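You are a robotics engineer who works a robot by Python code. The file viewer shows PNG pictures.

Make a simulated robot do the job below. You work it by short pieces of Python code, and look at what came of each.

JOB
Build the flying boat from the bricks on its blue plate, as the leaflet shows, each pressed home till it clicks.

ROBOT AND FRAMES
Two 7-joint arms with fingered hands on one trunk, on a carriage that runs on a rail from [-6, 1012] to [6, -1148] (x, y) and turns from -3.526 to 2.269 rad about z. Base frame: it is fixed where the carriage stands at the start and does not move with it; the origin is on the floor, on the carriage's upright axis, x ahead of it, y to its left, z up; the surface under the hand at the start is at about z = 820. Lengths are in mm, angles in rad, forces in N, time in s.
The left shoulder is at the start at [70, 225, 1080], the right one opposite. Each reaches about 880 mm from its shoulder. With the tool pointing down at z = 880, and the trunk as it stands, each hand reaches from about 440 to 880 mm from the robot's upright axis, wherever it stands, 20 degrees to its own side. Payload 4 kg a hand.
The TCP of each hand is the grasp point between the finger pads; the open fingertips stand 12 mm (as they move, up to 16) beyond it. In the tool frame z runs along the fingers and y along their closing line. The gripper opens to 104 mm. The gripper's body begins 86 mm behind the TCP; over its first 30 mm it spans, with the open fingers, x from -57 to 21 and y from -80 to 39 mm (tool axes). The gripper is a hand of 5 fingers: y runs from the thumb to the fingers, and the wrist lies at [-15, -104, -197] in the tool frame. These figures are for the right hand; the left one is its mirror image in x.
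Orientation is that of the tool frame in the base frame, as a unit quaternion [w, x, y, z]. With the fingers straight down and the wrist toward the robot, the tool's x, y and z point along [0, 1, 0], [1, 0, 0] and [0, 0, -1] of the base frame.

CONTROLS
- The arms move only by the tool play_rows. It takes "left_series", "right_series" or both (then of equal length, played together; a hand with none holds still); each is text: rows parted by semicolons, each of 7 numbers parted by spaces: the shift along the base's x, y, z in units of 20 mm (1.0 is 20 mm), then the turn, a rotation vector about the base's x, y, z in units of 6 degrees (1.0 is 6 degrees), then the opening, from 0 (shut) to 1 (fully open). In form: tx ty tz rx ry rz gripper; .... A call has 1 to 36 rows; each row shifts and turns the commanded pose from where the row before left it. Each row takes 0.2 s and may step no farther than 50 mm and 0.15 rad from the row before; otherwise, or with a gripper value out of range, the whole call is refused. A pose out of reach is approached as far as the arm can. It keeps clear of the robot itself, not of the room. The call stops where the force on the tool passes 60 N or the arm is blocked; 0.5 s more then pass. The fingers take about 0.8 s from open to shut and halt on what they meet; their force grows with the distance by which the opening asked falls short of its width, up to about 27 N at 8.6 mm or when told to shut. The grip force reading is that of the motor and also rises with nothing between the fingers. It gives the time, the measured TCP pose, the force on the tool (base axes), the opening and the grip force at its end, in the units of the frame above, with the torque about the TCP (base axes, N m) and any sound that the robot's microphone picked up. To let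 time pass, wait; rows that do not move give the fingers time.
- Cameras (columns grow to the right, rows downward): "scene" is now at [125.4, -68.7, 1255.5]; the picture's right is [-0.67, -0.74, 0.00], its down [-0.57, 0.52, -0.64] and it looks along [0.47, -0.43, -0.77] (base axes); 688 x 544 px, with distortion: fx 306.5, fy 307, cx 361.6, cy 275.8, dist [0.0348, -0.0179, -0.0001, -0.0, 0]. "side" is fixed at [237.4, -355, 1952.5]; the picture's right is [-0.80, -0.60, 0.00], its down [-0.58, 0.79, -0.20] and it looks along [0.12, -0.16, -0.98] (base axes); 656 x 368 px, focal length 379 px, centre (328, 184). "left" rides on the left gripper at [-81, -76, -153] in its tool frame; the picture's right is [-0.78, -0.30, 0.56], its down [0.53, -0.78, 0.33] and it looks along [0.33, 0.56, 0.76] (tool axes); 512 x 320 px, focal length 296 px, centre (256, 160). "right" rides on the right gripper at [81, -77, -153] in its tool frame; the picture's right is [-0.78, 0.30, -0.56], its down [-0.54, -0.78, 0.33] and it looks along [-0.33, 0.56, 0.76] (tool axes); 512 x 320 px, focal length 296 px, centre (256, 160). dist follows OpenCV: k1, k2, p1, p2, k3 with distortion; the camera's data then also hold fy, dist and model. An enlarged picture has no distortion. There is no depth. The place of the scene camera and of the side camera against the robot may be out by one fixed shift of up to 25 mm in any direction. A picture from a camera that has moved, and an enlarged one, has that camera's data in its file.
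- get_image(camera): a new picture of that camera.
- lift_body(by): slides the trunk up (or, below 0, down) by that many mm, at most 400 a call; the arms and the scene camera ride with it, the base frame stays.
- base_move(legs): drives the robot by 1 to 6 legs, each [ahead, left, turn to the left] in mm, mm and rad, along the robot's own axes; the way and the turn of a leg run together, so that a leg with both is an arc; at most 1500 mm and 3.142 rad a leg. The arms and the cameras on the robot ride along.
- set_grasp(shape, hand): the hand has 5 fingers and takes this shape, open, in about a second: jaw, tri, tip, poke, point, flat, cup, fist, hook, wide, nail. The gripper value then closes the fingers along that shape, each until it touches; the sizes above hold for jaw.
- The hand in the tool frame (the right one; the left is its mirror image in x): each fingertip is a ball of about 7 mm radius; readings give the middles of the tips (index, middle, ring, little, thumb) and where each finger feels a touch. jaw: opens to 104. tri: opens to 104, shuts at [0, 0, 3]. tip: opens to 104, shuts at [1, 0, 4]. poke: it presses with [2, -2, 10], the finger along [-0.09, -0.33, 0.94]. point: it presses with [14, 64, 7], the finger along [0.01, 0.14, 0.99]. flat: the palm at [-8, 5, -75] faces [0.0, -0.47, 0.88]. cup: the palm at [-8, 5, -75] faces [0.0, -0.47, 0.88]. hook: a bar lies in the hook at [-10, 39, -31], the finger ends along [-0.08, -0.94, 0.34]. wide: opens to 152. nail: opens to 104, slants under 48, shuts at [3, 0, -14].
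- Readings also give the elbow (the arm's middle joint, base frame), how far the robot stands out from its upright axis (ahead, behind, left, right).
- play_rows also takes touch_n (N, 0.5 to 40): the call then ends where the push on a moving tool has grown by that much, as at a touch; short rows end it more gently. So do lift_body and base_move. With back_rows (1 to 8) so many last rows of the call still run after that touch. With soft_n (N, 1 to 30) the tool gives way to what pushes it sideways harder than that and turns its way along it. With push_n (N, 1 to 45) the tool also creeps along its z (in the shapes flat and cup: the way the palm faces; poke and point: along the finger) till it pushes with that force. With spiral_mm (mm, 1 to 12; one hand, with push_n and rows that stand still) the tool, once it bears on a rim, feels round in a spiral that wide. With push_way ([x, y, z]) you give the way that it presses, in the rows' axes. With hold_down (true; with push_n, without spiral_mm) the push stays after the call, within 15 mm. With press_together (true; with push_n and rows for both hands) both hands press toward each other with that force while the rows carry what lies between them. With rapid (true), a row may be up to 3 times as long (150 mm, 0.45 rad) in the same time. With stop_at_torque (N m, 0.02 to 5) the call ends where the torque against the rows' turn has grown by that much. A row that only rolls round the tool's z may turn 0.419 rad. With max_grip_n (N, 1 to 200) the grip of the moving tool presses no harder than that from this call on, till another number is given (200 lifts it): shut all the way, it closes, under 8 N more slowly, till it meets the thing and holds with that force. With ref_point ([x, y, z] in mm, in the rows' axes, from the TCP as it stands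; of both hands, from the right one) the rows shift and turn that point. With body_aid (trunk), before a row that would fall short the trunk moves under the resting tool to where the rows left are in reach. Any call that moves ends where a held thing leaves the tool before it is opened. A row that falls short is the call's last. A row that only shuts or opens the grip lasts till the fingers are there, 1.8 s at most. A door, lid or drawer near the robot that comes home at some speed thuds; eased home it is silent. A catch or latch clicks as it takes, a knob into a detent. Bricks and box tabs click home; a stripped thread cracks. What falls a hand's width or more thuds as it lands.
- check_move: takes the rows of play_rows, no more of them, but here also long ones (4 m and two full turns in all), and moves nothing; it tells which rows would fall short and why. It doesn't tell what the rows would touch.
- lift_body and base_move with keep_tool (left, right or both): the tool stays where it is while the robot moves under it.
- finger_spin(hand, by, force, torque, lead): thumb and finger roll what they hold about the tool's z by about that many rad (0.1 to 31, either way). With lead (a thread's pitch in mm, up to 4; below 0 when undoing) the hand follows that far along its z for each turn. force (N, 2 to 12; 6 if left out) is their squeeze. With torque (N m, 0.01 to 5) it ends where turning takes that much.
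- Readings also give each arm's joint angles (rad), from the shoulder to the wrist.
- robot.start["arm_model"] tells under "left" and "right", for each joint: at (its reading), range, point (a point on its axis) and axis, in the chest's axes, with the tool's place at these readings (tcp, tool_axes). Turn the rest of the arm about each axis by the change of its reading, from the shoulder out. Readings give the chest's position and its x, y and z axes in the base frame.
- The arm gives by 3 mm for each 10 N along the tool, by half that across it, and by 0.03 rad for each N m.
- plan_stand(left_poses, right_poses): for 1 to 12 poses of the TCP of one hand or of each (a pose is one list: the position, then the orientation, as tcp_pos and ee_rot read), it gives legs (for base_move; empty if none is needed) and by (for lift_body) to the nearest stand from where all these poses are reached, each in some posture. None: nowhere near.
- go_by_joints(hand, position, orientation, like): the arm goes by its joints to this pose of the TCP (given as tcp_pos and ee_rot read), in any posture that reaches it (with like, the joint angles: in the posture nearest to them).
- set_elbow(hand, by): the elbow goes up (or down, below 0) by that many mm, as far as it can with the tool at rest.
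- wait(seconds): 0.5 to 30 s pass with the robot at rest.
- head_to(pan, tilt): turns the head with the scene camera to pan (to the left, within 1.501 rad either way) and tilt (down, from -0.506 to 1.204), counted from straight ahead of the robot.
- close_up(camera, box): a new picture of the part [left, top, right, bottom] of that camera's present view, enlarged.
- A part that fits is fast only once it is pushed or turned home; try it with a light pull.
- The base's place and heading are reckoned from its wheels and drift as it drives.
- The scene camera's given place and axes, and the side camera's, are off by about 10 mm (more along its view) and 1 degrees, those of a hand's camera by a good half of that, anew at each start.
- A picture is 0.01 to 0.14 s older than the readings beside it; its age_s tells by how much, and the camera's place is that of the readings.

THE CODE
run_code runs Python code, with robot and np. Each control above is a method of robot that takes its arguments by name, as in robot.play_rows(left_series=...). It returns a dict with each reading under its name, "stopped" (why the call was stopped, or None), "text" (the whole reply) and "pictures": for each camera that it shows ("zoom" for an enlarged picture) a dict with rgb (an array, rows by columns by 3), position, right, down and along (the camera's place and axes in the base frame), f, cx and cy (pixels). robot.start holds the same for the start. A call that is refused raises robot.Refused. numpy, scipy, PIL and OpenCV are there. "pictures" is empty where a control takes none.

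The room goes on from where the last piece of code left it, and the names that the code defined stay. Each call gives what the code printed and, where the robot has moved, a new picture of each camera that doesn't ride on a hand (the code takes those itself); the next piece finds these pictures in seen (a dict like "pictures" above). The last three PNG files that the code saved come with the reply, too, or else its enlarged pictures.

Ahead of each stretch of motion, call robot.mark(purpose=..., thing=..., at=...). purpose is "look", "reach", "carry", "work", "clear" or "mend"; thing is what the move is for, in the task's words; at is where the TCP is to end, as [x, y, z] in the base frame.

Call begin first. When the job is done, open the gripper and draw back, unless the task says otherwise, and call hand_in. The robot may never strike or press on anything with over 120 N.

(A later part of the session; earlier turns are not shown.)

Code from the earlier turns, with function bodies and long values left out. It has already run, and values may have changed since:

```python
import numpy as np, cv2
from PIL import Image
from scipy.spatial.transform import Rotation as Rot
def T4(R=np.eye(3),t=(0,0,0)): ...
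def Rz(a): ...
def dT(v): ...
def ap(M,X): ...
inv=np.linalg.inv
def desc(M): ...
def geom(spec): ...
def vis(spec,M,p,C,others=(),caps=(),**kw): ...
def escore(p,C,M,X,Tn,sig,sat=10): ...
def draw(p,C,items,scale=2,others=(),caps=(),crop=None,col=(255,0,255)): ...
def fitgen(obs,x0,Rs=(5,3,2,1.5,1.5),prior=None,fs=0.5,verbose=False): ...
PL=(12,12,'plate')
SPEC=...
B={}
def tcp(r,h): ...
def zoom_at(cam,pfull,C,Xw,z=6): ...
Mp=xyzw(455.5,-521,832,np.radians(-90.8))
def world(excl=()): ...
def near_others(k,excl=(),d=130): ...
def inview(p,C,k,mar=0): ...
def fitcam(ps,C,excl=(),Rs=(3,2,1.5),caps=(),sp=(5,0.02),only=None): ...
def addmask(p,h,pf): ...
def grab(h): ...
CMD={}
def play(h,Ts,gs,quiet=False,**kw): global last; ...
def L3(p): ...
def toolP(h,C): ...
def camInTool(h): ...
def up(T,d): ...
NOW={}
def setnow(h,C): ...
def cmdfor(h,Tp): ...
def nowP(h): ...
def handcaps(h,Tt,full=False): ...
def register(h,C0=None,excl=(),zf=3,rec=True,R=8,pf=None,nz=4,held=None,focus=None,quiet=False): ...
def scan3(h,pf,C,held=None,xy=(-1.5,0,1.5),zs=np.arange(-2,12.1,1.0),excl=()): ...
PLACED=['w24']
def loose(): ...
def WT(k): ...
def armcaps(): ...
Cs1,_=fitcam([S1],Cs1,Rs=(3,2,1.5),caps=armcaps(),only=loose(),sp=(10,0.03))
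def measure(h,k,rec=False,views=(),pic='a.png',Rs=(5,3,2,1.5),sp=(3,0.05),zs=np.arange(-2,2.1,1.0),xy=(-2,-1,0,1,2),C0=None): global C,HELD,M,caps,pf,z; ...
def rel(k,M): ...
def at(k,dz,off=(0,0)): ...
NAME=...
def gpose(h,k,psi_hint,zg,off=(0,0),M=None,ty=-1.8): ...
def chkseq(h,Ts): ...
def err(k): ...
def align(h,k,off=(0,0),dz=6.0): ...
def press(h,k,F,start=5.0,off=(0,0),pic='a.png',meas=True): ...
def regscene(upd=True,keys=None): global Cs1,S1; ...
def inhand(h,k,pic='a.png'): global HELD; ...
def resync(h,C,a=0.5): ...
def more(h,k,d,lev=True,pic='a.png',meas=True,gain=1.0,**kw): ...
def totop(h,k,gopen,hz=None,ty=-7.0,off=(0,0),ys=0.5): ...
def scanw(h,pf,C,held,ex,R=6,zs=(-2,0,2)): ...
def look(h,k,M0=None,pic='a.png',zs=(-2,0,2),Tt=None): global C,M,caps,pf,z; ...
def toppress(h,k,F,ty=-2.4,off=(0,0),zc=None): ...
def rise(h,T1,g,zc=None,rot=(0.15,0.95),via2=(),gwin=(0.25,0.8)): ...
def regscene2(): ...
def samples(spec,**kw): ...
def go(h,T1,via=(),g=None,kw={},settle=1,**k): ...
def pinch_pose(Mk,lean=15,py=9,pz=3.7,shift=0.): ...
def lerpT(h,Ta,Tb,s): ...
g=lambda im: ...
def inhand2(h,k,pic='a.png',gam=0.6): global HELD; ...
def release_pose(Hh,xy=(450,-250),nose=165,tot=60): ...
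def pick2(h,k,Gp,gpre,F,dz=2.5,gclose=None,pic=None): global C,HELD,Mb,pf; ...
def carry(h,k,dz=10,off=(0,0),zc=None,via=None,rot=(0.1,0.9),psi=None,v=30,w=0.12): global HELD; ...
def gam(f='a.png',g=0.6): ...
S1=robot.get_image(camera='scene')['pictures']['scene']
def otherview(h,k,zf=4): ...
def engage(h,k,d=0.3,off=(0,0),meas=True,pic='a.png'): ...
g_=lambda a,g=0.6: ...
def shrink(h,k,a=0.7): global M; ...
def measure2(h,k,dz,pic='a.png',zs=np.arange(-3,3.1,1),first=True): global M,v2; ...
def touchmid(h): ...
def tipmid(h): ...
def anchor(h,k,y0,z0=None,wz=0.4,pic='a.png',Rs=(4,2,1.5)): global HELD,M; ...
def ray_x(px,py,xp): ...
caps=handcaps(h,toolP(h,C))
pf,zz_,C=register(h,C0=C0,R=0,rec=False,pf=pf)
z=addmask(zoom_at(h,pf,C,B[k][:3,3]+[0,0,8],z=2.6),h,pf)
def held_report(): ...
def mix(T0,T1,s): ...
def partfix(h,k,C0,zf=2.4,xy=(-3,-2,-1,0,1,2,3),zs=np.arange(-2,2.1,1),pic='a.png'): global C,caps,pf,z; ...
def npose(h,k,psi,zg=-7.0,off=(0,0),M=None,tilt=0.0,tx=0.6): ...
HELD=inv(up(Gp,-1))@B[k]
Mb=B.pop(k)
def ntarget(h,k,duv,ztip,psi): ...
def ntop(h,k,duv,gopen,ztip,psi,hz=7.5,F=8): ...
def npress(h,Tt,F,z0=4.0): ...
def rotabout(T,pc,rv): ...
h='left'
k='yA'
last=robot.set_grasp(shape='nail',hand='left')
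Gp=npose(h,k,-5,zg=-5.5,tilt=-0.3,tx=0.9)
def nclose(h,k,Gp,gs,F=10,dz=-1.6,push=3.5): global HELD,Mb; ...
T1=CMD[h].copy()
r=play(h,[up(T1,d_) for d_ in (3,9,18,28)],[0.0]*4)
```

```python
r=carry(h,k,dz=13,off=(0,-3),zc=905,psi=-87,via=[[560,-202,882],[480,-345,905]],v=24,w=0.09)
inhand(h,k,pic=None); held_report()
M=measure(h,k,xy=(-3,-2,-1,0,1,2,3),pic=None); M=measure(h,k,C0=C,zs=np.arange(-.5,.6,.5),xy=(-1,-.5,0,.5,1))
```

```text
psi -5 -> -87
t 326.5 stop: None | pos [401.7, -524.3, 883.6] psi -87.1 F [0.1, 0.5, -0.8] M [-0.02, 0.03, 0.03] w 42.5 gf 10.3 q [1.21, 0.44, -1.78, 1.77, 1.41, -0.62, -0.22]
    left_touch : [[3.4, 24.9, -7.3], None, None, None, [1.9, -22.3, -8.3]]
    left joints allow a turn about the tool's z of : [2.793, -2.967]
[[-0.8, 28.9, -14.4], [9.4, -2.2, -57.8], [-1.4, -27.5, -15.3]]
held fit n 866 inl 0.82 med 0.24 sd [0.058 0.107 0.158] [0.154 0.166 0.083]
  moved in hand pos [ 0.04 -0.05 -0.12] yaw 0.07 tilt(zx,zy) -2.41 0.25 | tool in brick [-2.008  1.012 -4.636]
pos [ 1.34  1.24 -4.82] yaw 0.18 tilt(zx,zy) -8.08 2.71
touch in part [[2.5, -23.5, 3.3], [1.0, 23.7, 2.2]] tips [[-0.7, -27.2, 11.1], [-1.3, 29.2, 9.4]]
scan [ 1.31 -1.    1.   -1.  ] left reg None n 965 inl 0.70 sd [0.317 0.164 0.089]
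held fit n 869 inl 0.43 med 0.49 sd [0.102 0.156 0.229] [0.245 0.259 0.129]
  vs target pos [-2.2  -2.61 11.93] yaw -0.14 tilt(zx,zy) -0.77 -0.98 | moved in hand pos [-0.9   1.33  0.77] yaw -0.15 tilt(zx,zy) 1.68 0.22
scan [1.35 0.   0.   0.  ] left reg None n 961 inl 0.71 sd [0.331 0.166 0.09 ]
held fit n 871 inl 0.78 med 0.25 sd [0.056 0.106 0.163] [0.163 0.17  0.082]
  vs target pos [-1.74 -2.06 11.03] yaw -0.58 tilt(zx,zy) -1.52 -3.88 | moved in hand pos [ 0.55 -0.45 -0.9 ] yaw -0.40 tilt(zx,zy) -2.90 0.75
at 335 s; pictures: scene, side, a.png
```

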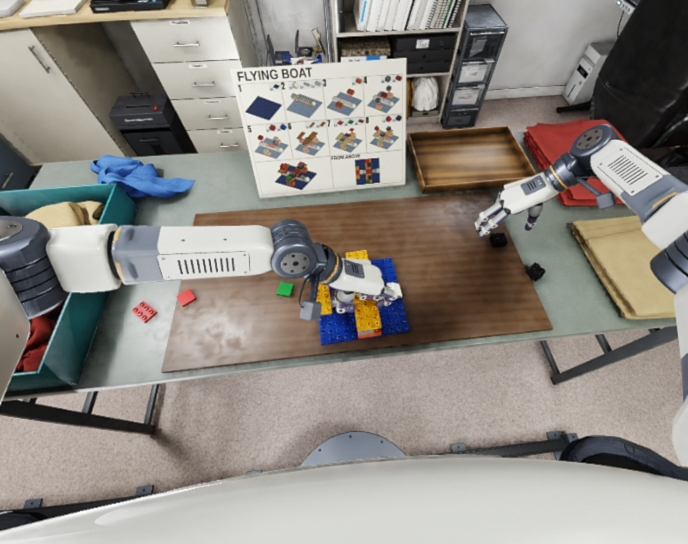

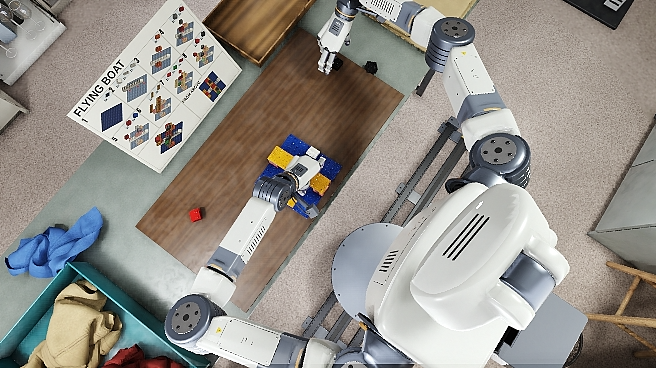

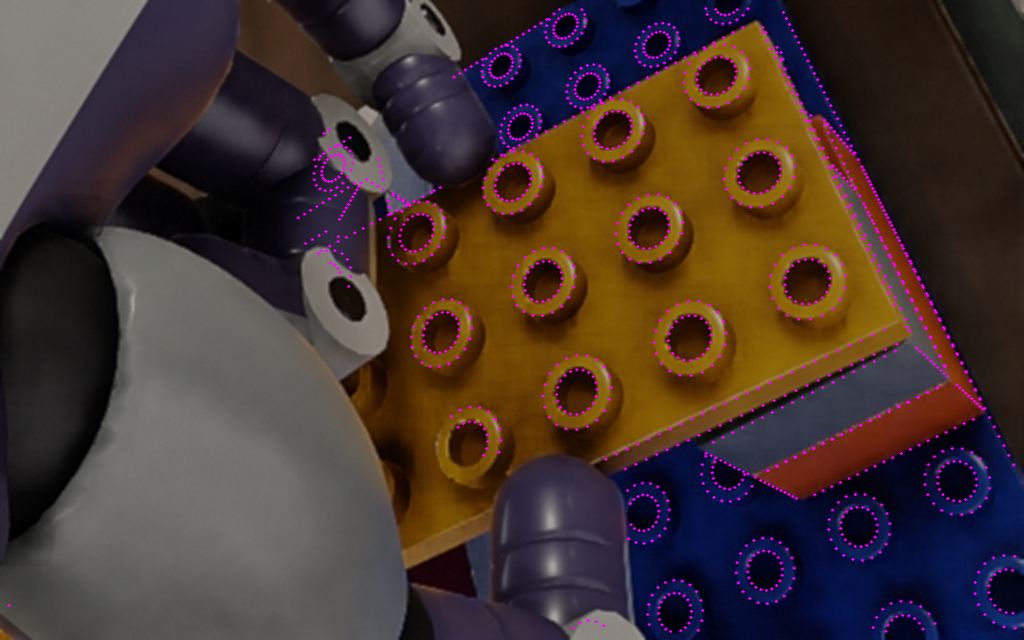

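```python
shrink(h,k,0.75)
T0=CMD[h].copy(); T1=cmdfor(h,at(k,6.6,(0,-0.9)))
r=play(h,[mix(T0,T1,s) for s in (0.4,0.8,1,1)],[0]*4)
M=measure(h,k,xy=(-2,-1,0,1,2)); held_report()
```

```text
t 337.9 stop: None | pos [402.8, -525.0, 878.1] psi -86.4 F [0.6, 0.2, 0.3] M [-0.01, -0.02, -0.02] w 42.1 gf 10.1 q [1.22, 0.42, -1.78, 1.72, 1.5, -0.64, -0.26]
    left_touch : [[1.0, 23.7, -8.6], None, None, None, [1.6, -24.3, -8.5]]
    left joints allow a turn about the tool's z of : [2.793, -2.967]
scan [ 1.35 -1.    0.    1.  ] left reg None n 1038 inl 0.71 sd [0.337 0.173 0.082]
held fit n 879 inl 0.41 med 0.56 sd [0.094 0.181 0.261] [0.299 0.279 0.125]
  vs target pos [-0.4  -1.69  7.38] yaw -1.22 tilt(zx,zy) -3.08 1.05 | moved in hand pos [-0.73 -0.28  0.36] yaw -1.23 tilt(zx,zy) 1.93 2.69
pos [ 0.2   0.64 -4.89] yaw 1.96 tilt(zx,zy) -7.34 -0.94
touch in part [[2.1, -23.1, 3.2], [1.0, 24.9, 3.8]] tips [[0.4, -27.4, 8.9], [-0.5, 29.3, 10.1]]
at 342 s; pictures: scene, side, a.png
```

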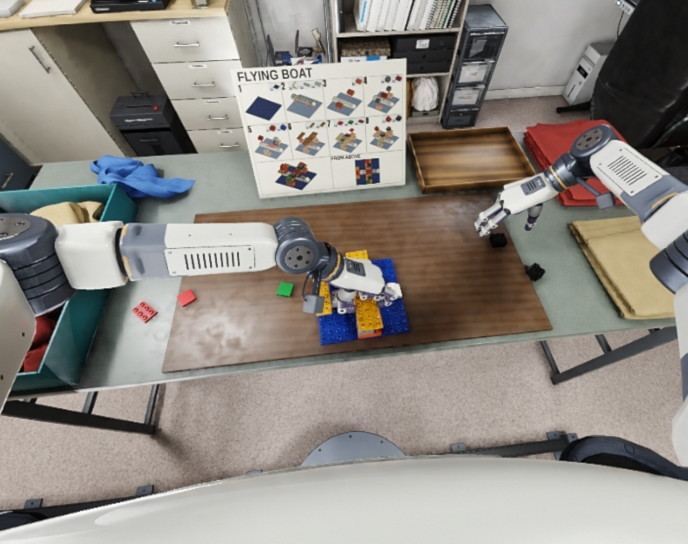

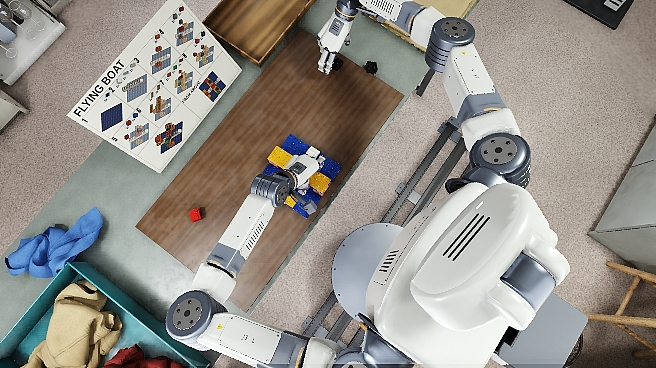

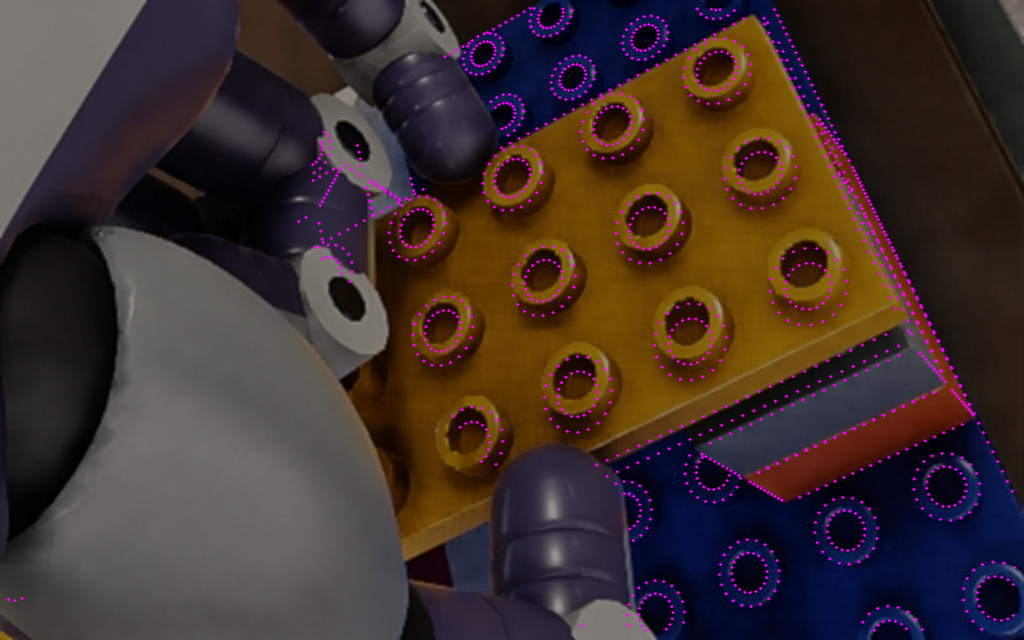

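```python
def refit(h,k,new=True,pic='a.png',tilts=(-9,-6,-3,0,3,6),rolls=(-3,0,3),dzs=(-1,0,1)):
    global M,HELD,z,pf
    if new: z=addmask(zoom_at(h,pf,C,M[:3,3]+[0,0,4],z=2.2),h,pf)
    Tt=toolP(h,C); oth=[(SPEC[j],B[j]) for j in PLACED]; H=inv(Tt)@M; piv=ap(H,(0,0,3.))
    X,Tn,K=vis(SPEC[k],M,z,C,oth,caps,step=1.5,nc=12); cand=[]
    for a in tilts:
        for b in rolls:
            for dz in dzs:
                for dx in (-1,0,1):
                    for dy in (-1,0,1):
                        R=Rot.from_rotvec(np.radians([b,a,0])).as_matrix(); Mm=Tt@T4(R,piv-R@piv+[dx,dy,dz])@H; cand.append((escore(z,C,Mm,X,Tn,2.0).mean(),Mm))
    cand.sort(key=lambda c:-c[0]); best=None
    for s,Mm in cand[:5]:
        x,i=fitgen(lambda x:[(z,C,SPEC[k],Mm@dT(x),oth,caps,dict(step=0.8,nc=24))],np.zeros(6),Rs=(6,4,3,2,1.5),prior=lambda x:np.r_[x[:3]/3,x[3:]/0.05])
        if best is None or i['inl']>best[0]: best=(i['inl'],Mm@dT(x))
    M=best[1]; HELD=inv(Tt)@M; print('inl %.2f'%best[0],'vs target',desc(rel(k,M))); held_report()
    if pic: Image.fromarray(g_(draw(z,C,[(SPEC[k],M)]+[(s_,Mm) for j,s_,Mm in world() if inview(z,C,j) and j!=k],caps=caps),0.75)).save(pic)
refit(h,k,new=False,pic=None)
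refit(h,k)
```

```text
inl 0.77 vs target pos [ 0.29 -1.3   6.98] yaw 0.82 tilt(zx,zy) 1.54 -1.14
pos [ 0.64  1.32 -4.52] yaw -0.04 tilt(zx,zy) -9.54 3.66
touch in part [[1.0, -22.1, 5.4], [1.6, 25.8, 2.1]] tips [[-0.5, -25.9, 11.5], [0.6, 30.7, 8.1]]
inl 0.80 vs target pos [-0.3  -0.85  7.04] yaw 0.93 tilt(zx,zy) 0.44 -1.81
pos [ 1.08  0.73 -4.67] yaw -0.14 tilt(zx,zy) -10.20 2.54
touch in part [[0.6, -22.8, 4.9], [1.3, 25.2, 2.6]] tips [[-0.9, -26.7, 10.9], [0.3, 29.9, 8.6]]
at 344 s; pictures: a.png
```

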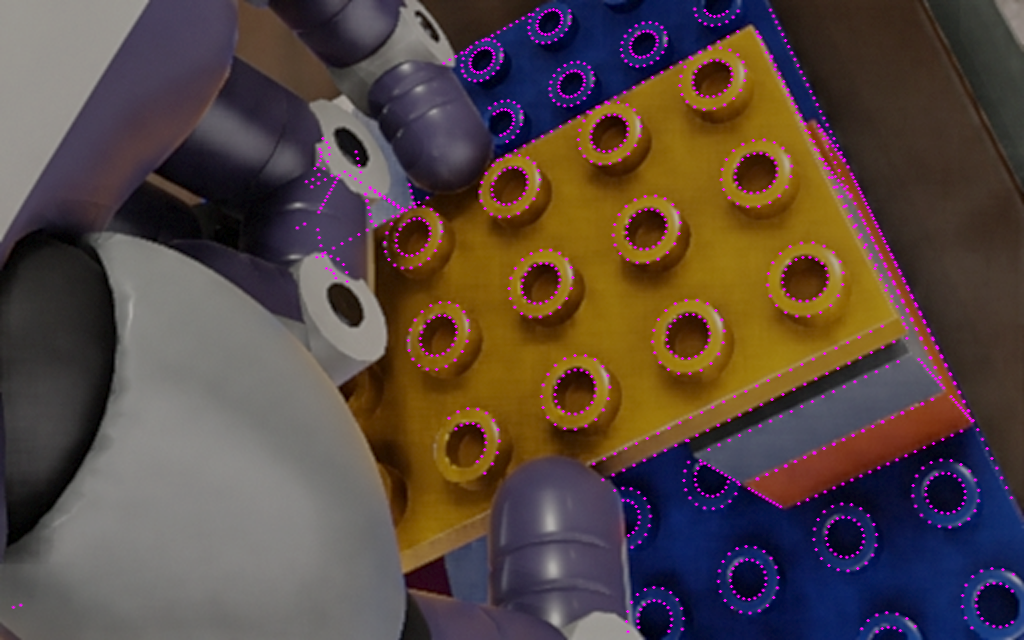

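```python
def shrink2(h,k,a,off):
    global M
    Mt=WT(k).copy(); Mt[:3,3]+=B['pl'][:3,:3]@np.array([off[0],off[1],0]); Mt[2,3]=M[2,3]
    M=mix(Mt,M,a); NOW[h]=(M@inv(HELD),CMD[h].copy())
shrink2(h,k,0.7,(0,-0.7))
robot.mark(purpose='work',thing=NAME[k],at=L3((Mp@at(k,0))[:3,3]))
r=play(h,[cmdfor(h,at(k,x,(0,o))) for x,o in ((6.4,-0.7),(5.4,-0.7),(4.7,-0.5),(4.0,-0.2),(2.8,-0.15),(1.4,-0.15),(0.6,-0.15),(0.6,-0.15))],[0]*8)
def nmeasure(h,k,dz,zs=np.arange(-2,2.1,1),pic='a.png',tilts=(-3,0,3)):
    global pf,C,M,z,caps,HELD
    Hc=inv(camInTool(h))@HELD; pf=grab(h); ex=tuple(loose()); Tt=at(k,dz); Tt[:3,:3]=(inv(Mp)@tcp(last,h))[:3,:3]
    C0,b=scan3(h,pf,Tt@camInTool(h),(k,Hc),xy=(-2,-1,0,1,2),zs=zs,excl=ex); print('scan',b,end=' ')
    pf,zz_,C=register(h,C0=C0,held=(k,Hc),R=0,rec=False,pf=pf,excl=ex)
    caps=handcaps(h,toolP(h,C),False); M=C@Hc; a=geom(SPEC[k])[0]
    z=addmask(zoom_at(h,pf,C,M[:3,3]+[0,0,4],z=3.3 if a<30 else 2.2),h,pf); refit(h,k,new=False,pic=pic,tilts=tilts,rolls=(-2,0,2)); setnow(h,C)
nmeasure(h,k,3.2)
```

```text
t 345.3 stop: None | pos [401.8, -525.6, 876.5] psi -87.1 F [-0.5, 0.3, 6.5] M [0.02, -0.05, 0.01] w 42.9 gf 9.8 q [1.2, 0.41, -1.77, 1.69, 1.56, -0.65, -0.33]
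    left_touch : [[3.1, 25.4, -8.2], None, None, None, [1.8, -23.2, -7.9]]
    left joints allow a turn about the tool's z of : [2.793, -2.967]
scan [ 1.38  1.   -1.    0.  ] left reg None n 1007 inl 0.69 sd [0.301 0.179 0.087]
inl 0.79 vs target pos [ 0.3  -0.79  4.38] yaw -0.22 tilt(zx,zy) -0.54 -0.02
pos [ 1.2   0.37 -5.67] yaw 0.25 tilt(zx,zy) -9.45 2.09
touch in part [[2.4, -24.9, 3.1], [0.9, 23.6, 1.2]] tips [[-0.5, -28.2, 9.0], [-0.9, 29.4, 8.2]]
at 349 s; pictures: scene, side, a.png
```

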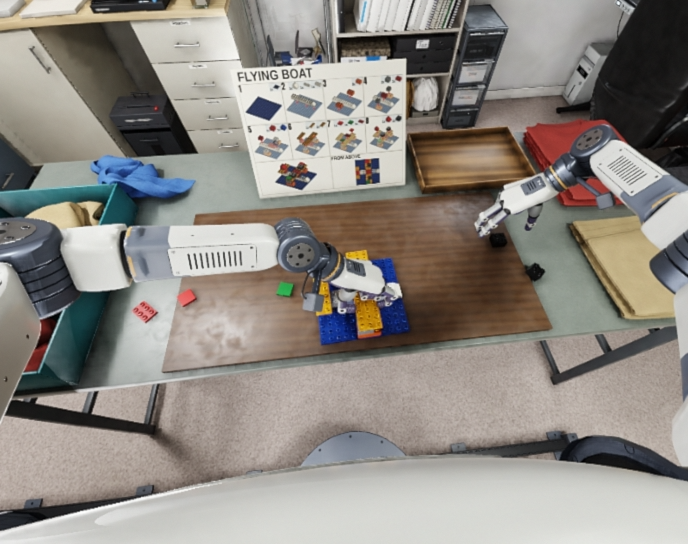

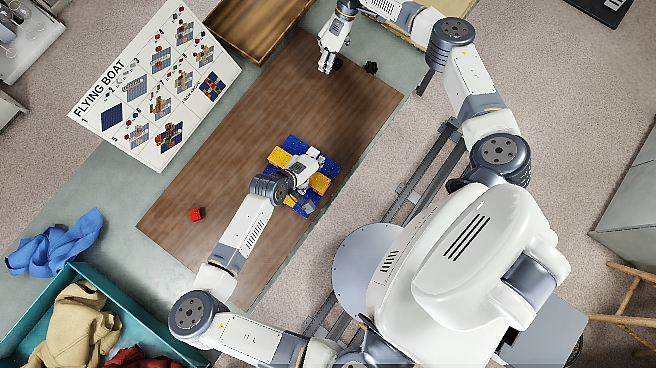

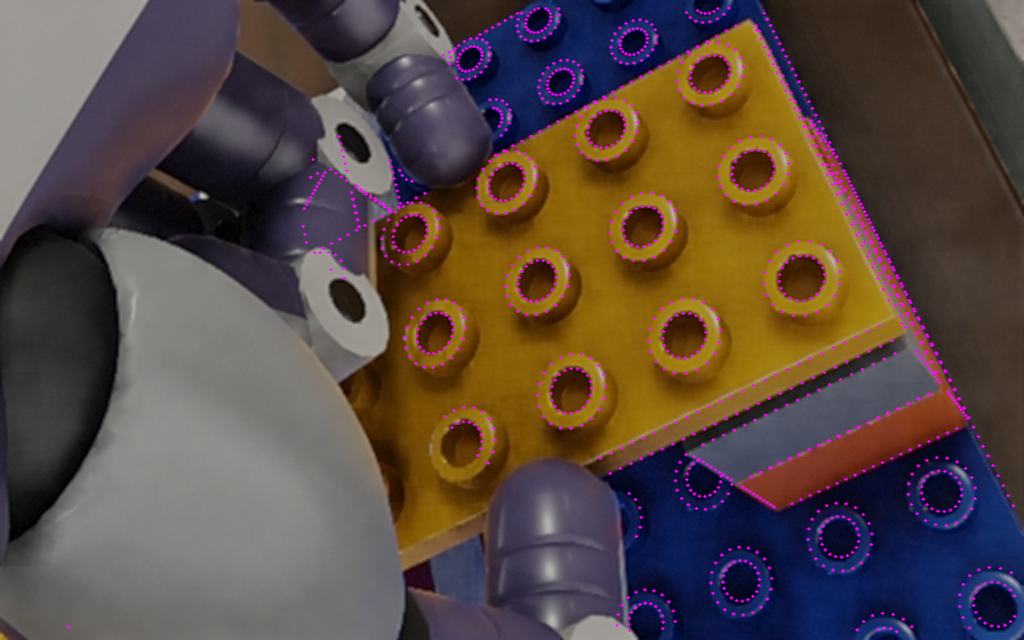

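```python
def sceneview(h,k,zf=6):
    cp=armcaps(); ex=tuple(loose()); a,b,hh,_,_=geom(SPEC[k]); Mh=M
    cp2=cp+[(ap(Mh,(x,y,z_)),12.) for x in np.arange(-a+7.8,a,16) for y in np.arange(-b+7.8,b,16) for z_ in((7,17) if hh>10 else (5,))]
    zs_=zoom_at('scene',S1,Cs1,M[:3,3]*0.6+B['pl'][:3,3]*0.4,z=zf)
    X,Tn,K=vis(PL,B['pl'],zs_,Cs1,near_others('pl'),cp2,nc=8,step=2)
    bb=max((escore(zs_,T4(t=(dx,dy,0))@Cs1,B['pl'],X,Tn,1.0).mean(),dx,dy) for dx in np.arange(-5,5.1,0.5) for dy in np.arange(-5,5.1,0.5))
    C2,i=fitcam([zs_],T4(t=(bb[1],bb[2],0))@Cs1,ex,Rs=(3,2,1.5),caps=cp2,sp=(1,0.003)); print('scene view',np.round(bb,2),'n',i['n'],'inl %.2f'%i['inl'])
    return (zs_,C2,cp,[(SPEC[j],B[j]) for j in PLACED])
def joint(h,k,v2,pic='a.png',Rs=(4,3,2,1.5)):
    global M,HELD
    oth=[(SPEC[j],B[j]) for j in PLACED]; vs=[(z,C,caps,oth),v2]; M0=M.copy()
    x,i=fitgen(lambda x:[(p,Cc,SPEC[k],M0@dT(x),o,cp,dict(step=0.8,nc=24)) for p,Cc,cp,o in vs],np.zeros(6),Rs=Rs,prior=lambda x:np.r_[x[:3]/3,x[3:]/0.05])
    M=M0@dT(x); HELD=inv(toolP(h,C))@M; print('joint n',i['n'],'inl %.2f'%i['inl'],'vs target',desc(rel(k,M)))
    if pic:
        im=Image.fromarray(g_(draw(v2[0],v2[1],[(SPEC[k],M)]+[(s,Mm) for j,s,Mm in world() if inview(v2[0],v2[1],j) and j!=k],caps=v2[2]),0.8)); im.save(pic)
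v2=sceneview(h,k); joint(h,k,v2)
zz=zoom_at('scene',S1,Cs1,ap(M,(0,0,0)),z=10); Image.fromarray(g_(zz['rgb'],0.8)).resize((1032,816),Image.LANCZOS).save('b.png')
```

```text
scene view [1.64 0.   0.  ] n 971 inl 0.92
joint n 1686 inl 0.77 vs target pos [ 0.86 -0.54  3.54] yaw -0.16 tilt(zx,zy) -1.00 -0.33
at 353 s; pictures: a.png, b.png
```

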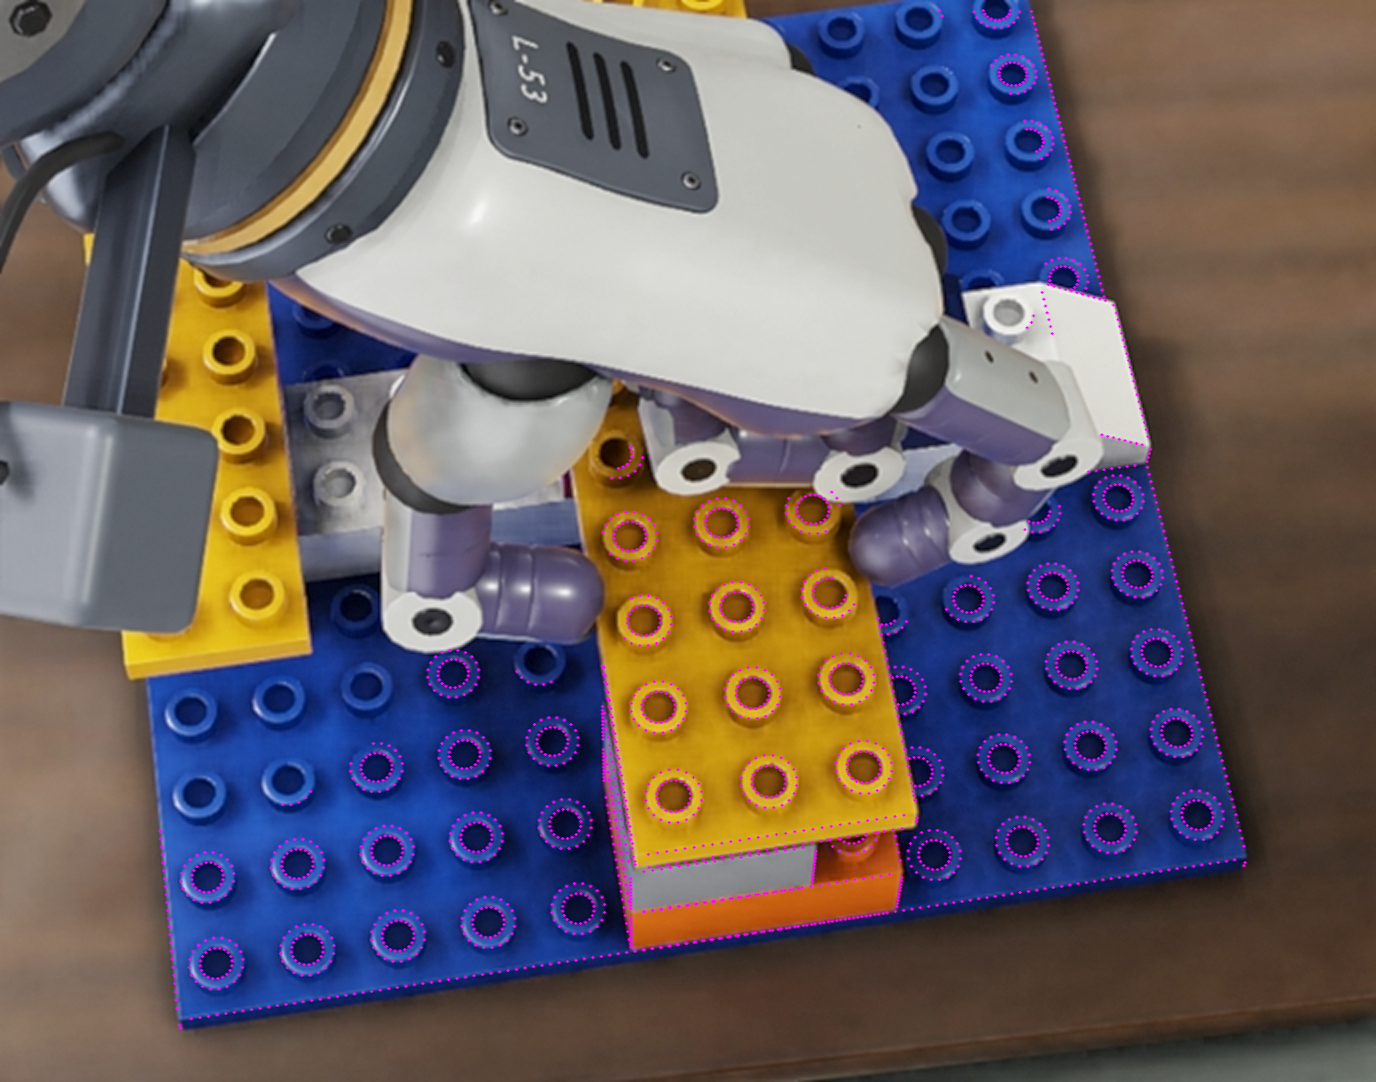

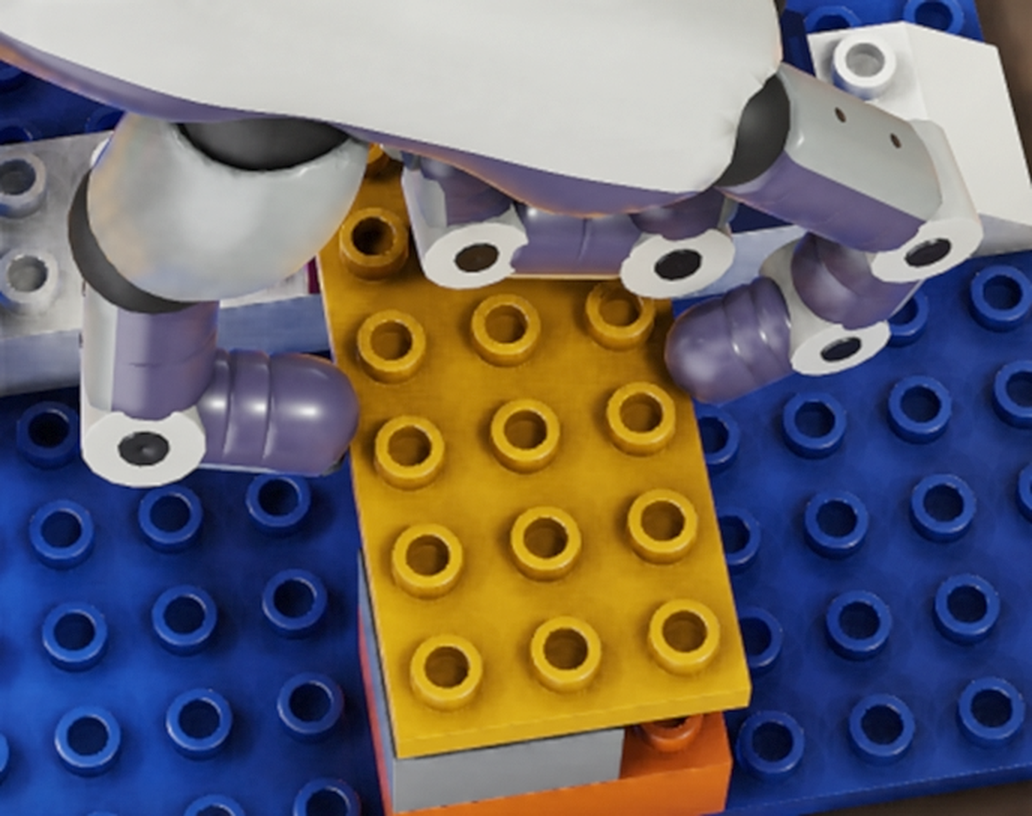

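```python
def duv(du,dv): return Mp[:3,:3]@B['pl'][:3,:3]@np.array([du,dv,0.])
T0=CMD[h].copy(); Ta=up(T0,2.8); Tb=Ta.copy(); Tb[:3,3]+=duv(-0.7,0.55)
r=play(h,[Ta,Tb,Tb,up(Tb,-1.5),up(Tb,-3.2),up(Tb,-3.2)],[0]*6)
nmeasure(h,k,3.2,pic=None); v2=sceneview(h,k); joint(h,k,v2)
```

```text
t 356.1 stop: None | pos [403.1, -524.5, 874.5] psi -87.2 F [-1.0, -0.3, 5.4] M [0.04, 0.0, -0.01] w 43.0 gf 9.7 q [1.19, 0.41, -1.77, 1.69, 1.56, -0.65, -0.34]
    left_touch : [[3.1, 24.4, -7.9], None, None, None, [2.1, -23.1, -8.5]]
    left joints allow a turn about the tool's z of : [2.793, -2.967]
scan [1.38 0.   0.   0.  ] left reg None n 1041 inl 0.69 sd [0.288 0.163 0.08 ]
inl 0.80 vs target pos [ 0.58 -0.28  3.39] yaw 0.12 tilt(zx,zy) 0.82 0.07
pos [ 1.06  1.57 -5.45] yaw 0.05 tilt(zx,zy) -9.39 3.39
touch in part [[2.4, -22.7, 3.4], [1.5, 24.8, 1.4]] tips [[-0.4, -26.8, 9.7], [0.5, 30.2, 8.5]]
scene view [1.6 0.  0. ] n 1016 inl 0.92
joint n 1688 inl 0.75 vs target pos [ 0.01 -0.63  4.2 ] yaw 0.14 tilt(zx,zy) 1.28 0.21
at 362 s; pictures: scene, side, a.png
```

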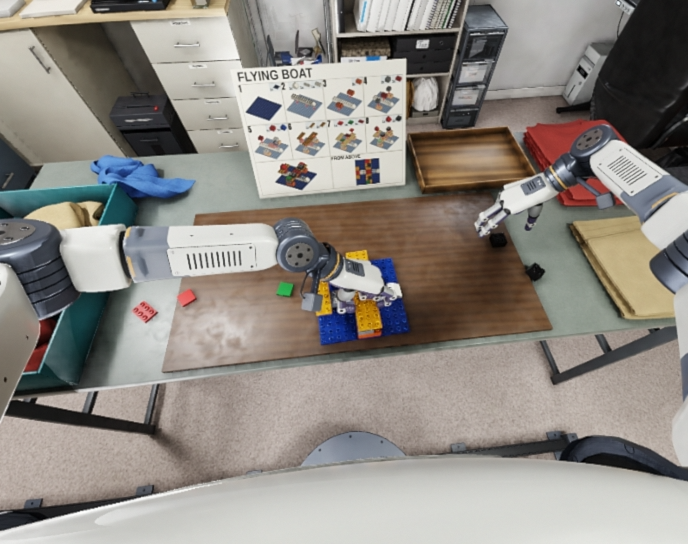

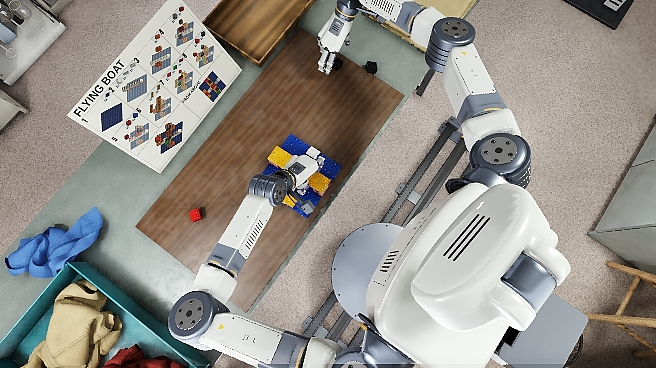

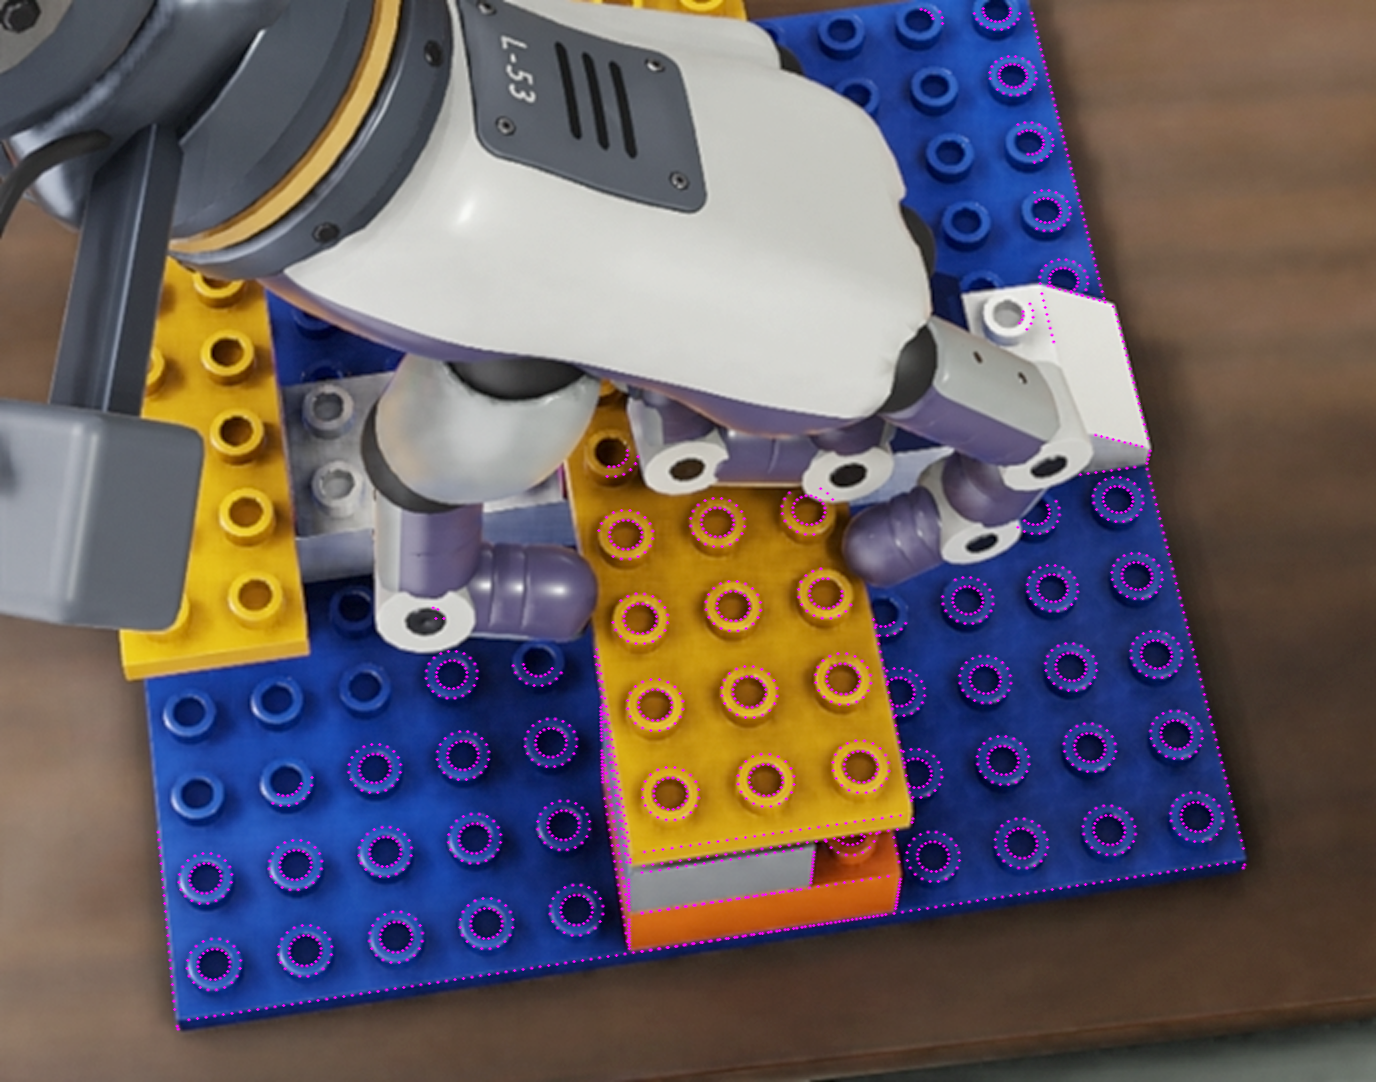

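```python
def zfit(h,k,zf=1.9,pic='b.png'):
    """camera and held part from one enlarged picture"""
    global z,C,M,HELD
    Hc=inv(C)@M; z=addmask(zoom_at(h,pf,C,M[:3,3]+[0,0,0],z=zf),h,pf); ex=tuple(loose())
    a,b,hh,_,_=geom(SPEC[k]); cp2=list(caps)+[(ap(M,(x,y,z_)),11.) for x in np.arange(-a+7.8,a,16) for y in np.arange(-b+7.8,b,16) for z_ in((7,17) if hh>10 else (5,))]
    C,i=fitcam([z],C,ex,Rs=(4,3,2,1.5),caps=cp2,sp=(0.6,0.004)); M0=C@Hc; oth=[(SPEC[j],B[j]) for j in PLACED]
    x,i2=fitgen(lambda x:[(z,C,SPEC[k],M0@dT(x),oth,caps,dict(step=0.8,nc=24))],np.zeros(6),Rs=(5,3,2,1.5),prior=lambda x:np.r_[x[:3]/3,x[3:]/0.05]); M=M0@dT(x); HELD=inv(toolP(h,C))@M; setnow(h,C)
    print('cam n',i['n'],'inl %.2f'%i['inl'],'part inl %.2f'%i2['inl'],'vs target',desc(rel(k,M)))
    if pic: Image.fromarray(g_(draw(z,C,[(SPEC[k],M)]+[(s_,Mm) for j,s_,Mm in world() if inview(z,C,j) and j!=k],caps=caps),0.7)).save(pic)
for _ in range(2):
    zfit(h,k); v2=sceneview(h,k); joint(h,k,v2,pic=None)
zz=robot.close_up(camera='left',box=[300,130,420,205])['pictures']['zoom']; Image.fromarray(g_(zz['rgb'],0.55)).resize((1024,640),Image.LANCZOS).save('a.png')
```

```text
cam n 494 inl 0.73 part inl 0.81 vs target pos [ 0.05 -0.06  2.92] yaw -0.04 tilt(zx,zy) 0.56 0.03
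scene view [1.56 0.   0.  ] n 1008 inl 0.91
joint n 1685 inl 0.82 vs target pos [0.22 0.1  2.69] yaw 0.01 tilt(zx,zy) 0.48 -0.13
cam n 510 inl 0.75 part inl 0.80 vs target pos [ 0.08 -0.1   2.87] yaw -0.04 tilt(zx,zy) 0.50 0.04
scene view [1.56 0.5  0.  ] n 1006 inl 0.91
joint n 1686 inl 0.81 vs target pos [0.12 0.   2.84] yaw 0.02 tilt(zx,zy) 0.51 -0.07
at 372 s; pictures: b.png, a.png
```

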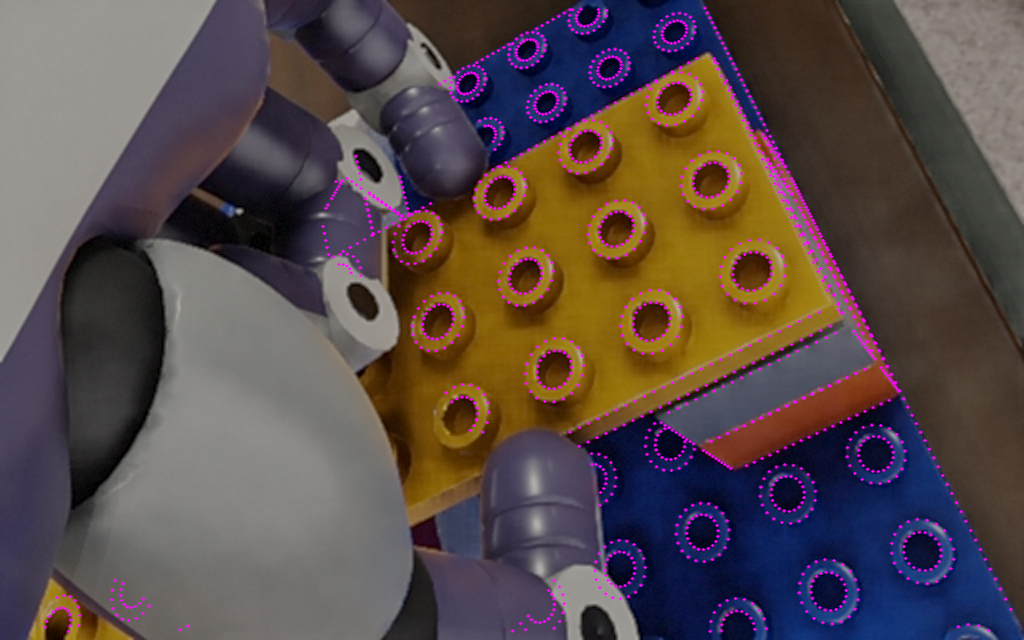

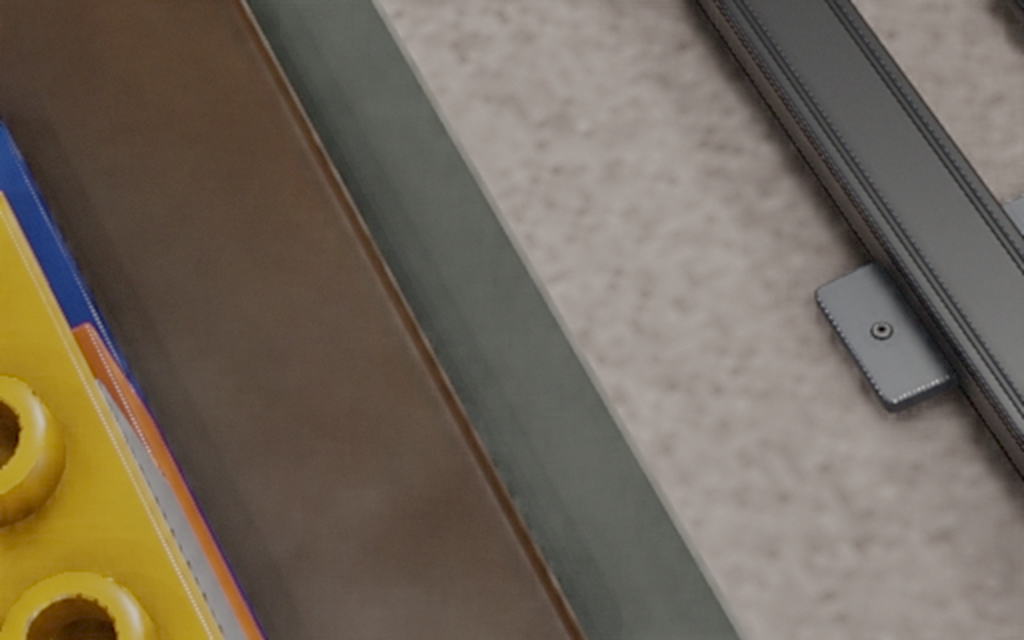

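```python
T0=CMD[h].copy(); pc=ap(T0,HELD[:3,3]); ax=duv(0,1.)
Ts=[T0]+[up(rotabout(T0,pc,-ax*np.radians(1.5)*s),-14.5*s) for s in list(np.linspace(0,1,9)[1:])+[1,1]]
r=play(h,Ts,[0]*len(Ts),max_grip_n=26); print(np.array(r[h+'_fingertips'])[[0,4]].tolist())
nmeasure(h,k,0.5,pic=None,zs=np.arange(-4,3.1,1)); zfit(h,k,pic='a.png')
```

```text
t 375.9 stop: None | pos [404.7, -525.8, 868.4] psi -87.9 F [-0.5, 3.8, 22.7] M [-0.17, -0.06, -0.17] w 43.3 gf 25.5 q [1.16, 0.42, -1.75, 1.67, 1.59, -0.63, -0.4]
    left_mean force : [-0.89, 1.76, 21.39]
    left_touch : [[2.3, 24.4, -10.5], None, None, None, [-0.8, -23.1, -15.5]]
    right_mean force : [0.25, -0.5, 0.06]
    left joints allow a turn about the tool's z of : [2.618, 0.0]
[[-0.7, 28.8, -15.5], [-2.2, -26.6, -16.2]]
scan [ 1.33  1.    0.   -3.  ] left reg None n 871 inl 0.70 sd [0.399 0.28  0.102]
inl 0.80 vs target pos [ 0.11 -0.08  0.89] yaw 0.04 tilt(zx,zy) 2.58 -0.54
pos [ 0.35  0.97 -9.4 ] yaw -0.29 tilt(zx,zy) -9.72 6.94
touch in part [[2.0, -23.2, 3.6], [0.0, 24.6, 3.2]] tips [[-0.1, -26.9, 9.5], [-1.2, 28.2, 3.7]]
cam n 476 inl 0.75 part inl 0.82 vs target pos [0.19 0.   0.63] yaw 0.01 tilt(zx,zy) 2.39 -0.56
at 381 s; pictures: scene, side, a.png
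```

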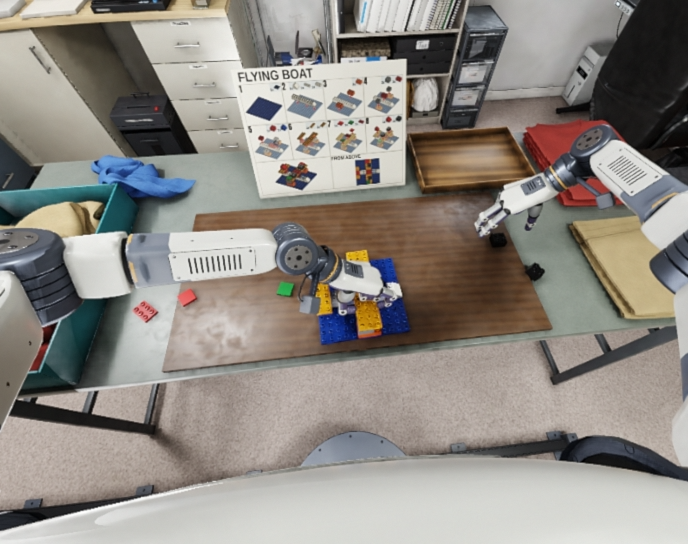

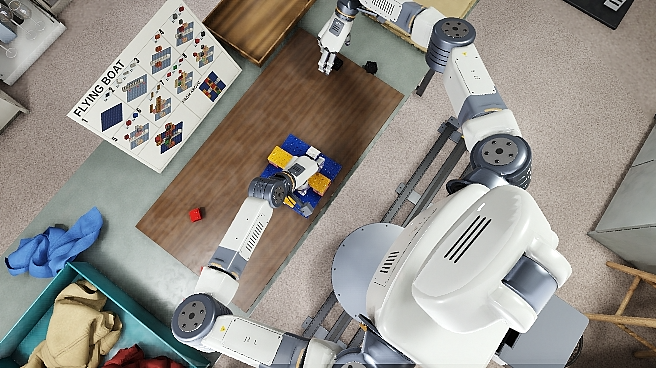

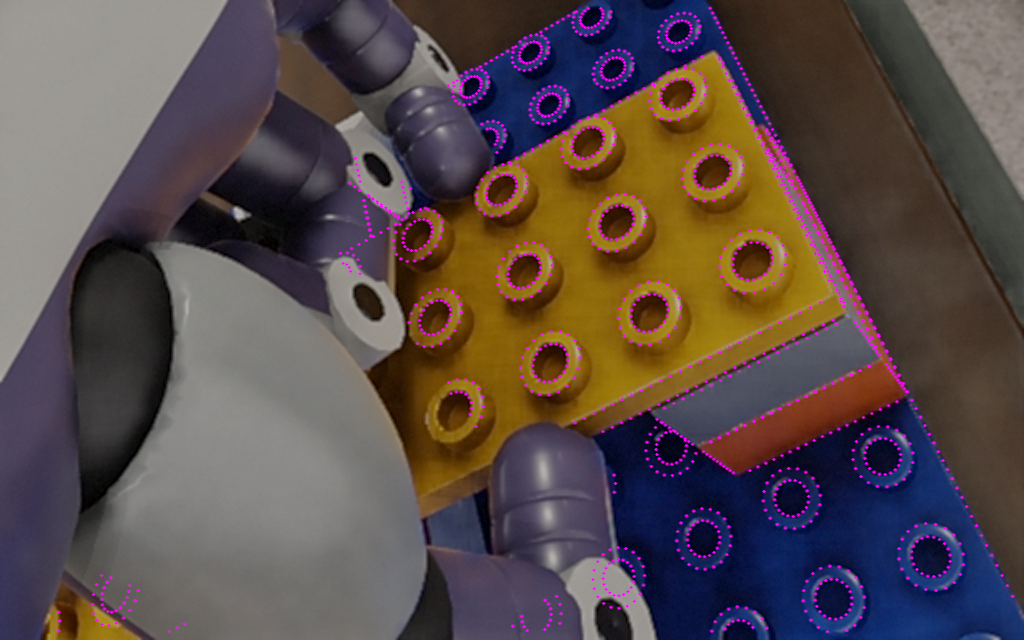

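```python
robot.mark(purpose='work',thing=NAME[k],at=L3((Mp@ntarget(h,k,(-6,-1),16.6,-87))[:3,3]))
def ntarget(h,k,duv_,ztip,psi):
    s=1 if h=='right' else -1
    T=gpose(h,k,psi,ztip-14.3,M=WT(k),ty=0); T[:3,3]+=B['pl'][:3,:3]@np.array([duv_[0],duv_[1],0]); return T@T4(t=(-4.2*s,2.0,0))
def npress(h,Tt,F,z0=4.0):
    s=1 if h=='right' else -1
    t=np.array(last[h+'_fingertips'])[[0,4]].mean(0); Tq=Tt@T4(t=(4.2*s-t[0],-2.0-t[1],0)); Tn=nowP(h); Tq[:2,3]=Tn[:2,3]+0.6*(Tq[:2,3]-Tn[:2,3])
    zn=Tn[2,3]-Tt[2,3]; ds=[max(z0+1,zn-2.5),z0]+list(np.linspace(z0-1.8,-F*0.55,int((F*0.55+z0)/2.0)+1))+[-F*0.55]*2
    r=play(h,[cmdfor(h,up(Tq,d)) for d in ds],[0]*len(ds)); print(np.array(r[h+'_fingertips'])[[0,4]].tolist()); return r
M0=M.copy(); Tt=ntop(h,k,(-6,-1),0.52,16.6,-87,hz=10,F=10)
look(h,k,M0=M0,Tt=up(Tt,10)); print('tool - wanted',toolP(h,C)[:3,3]-Tt[:3,3])
```

```text
t 386.3 stop: None | pos [409.4, -519.6, 889.1] psi -86.7 F [0.5, 0.3, -0.1] M [-0.01, 0.02, -0.01] w 0.3 gf 10.0 q [1.28, 0.41, -1.83, 1.82, 1.24, -0.66, -0.04]
    left_mean force : [0.05, 0.12, 0.05]
    right_mean force : [0.06, -0.04, -0.14]
    left joints allow a turn about the tool's z of : [2.967, -1.92]
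[[-4.9, 2.7, -14.1], [-3.6, -7.2, -16.2]]
scan [ 1.38 -1.5   0.   -2.  ] left reg None n 1809 inl 0.73 sd [0.208 0.143 0.055]
held fit n 832 inl 0.76 med 0.27 sd [0.088 0.131 0.206] [0.173 0.201 0.096]
  vs target pos [0.08 0.1  0.97] yaw 0.09 tilt(zx,zy) 2.40 -0.62 | tool over part [ 3.134  5.291 11.64 ]
tool - wanted [-1.284 -0.153  9.34 ]
at 390 s; pictures: scene, side, a.png
```

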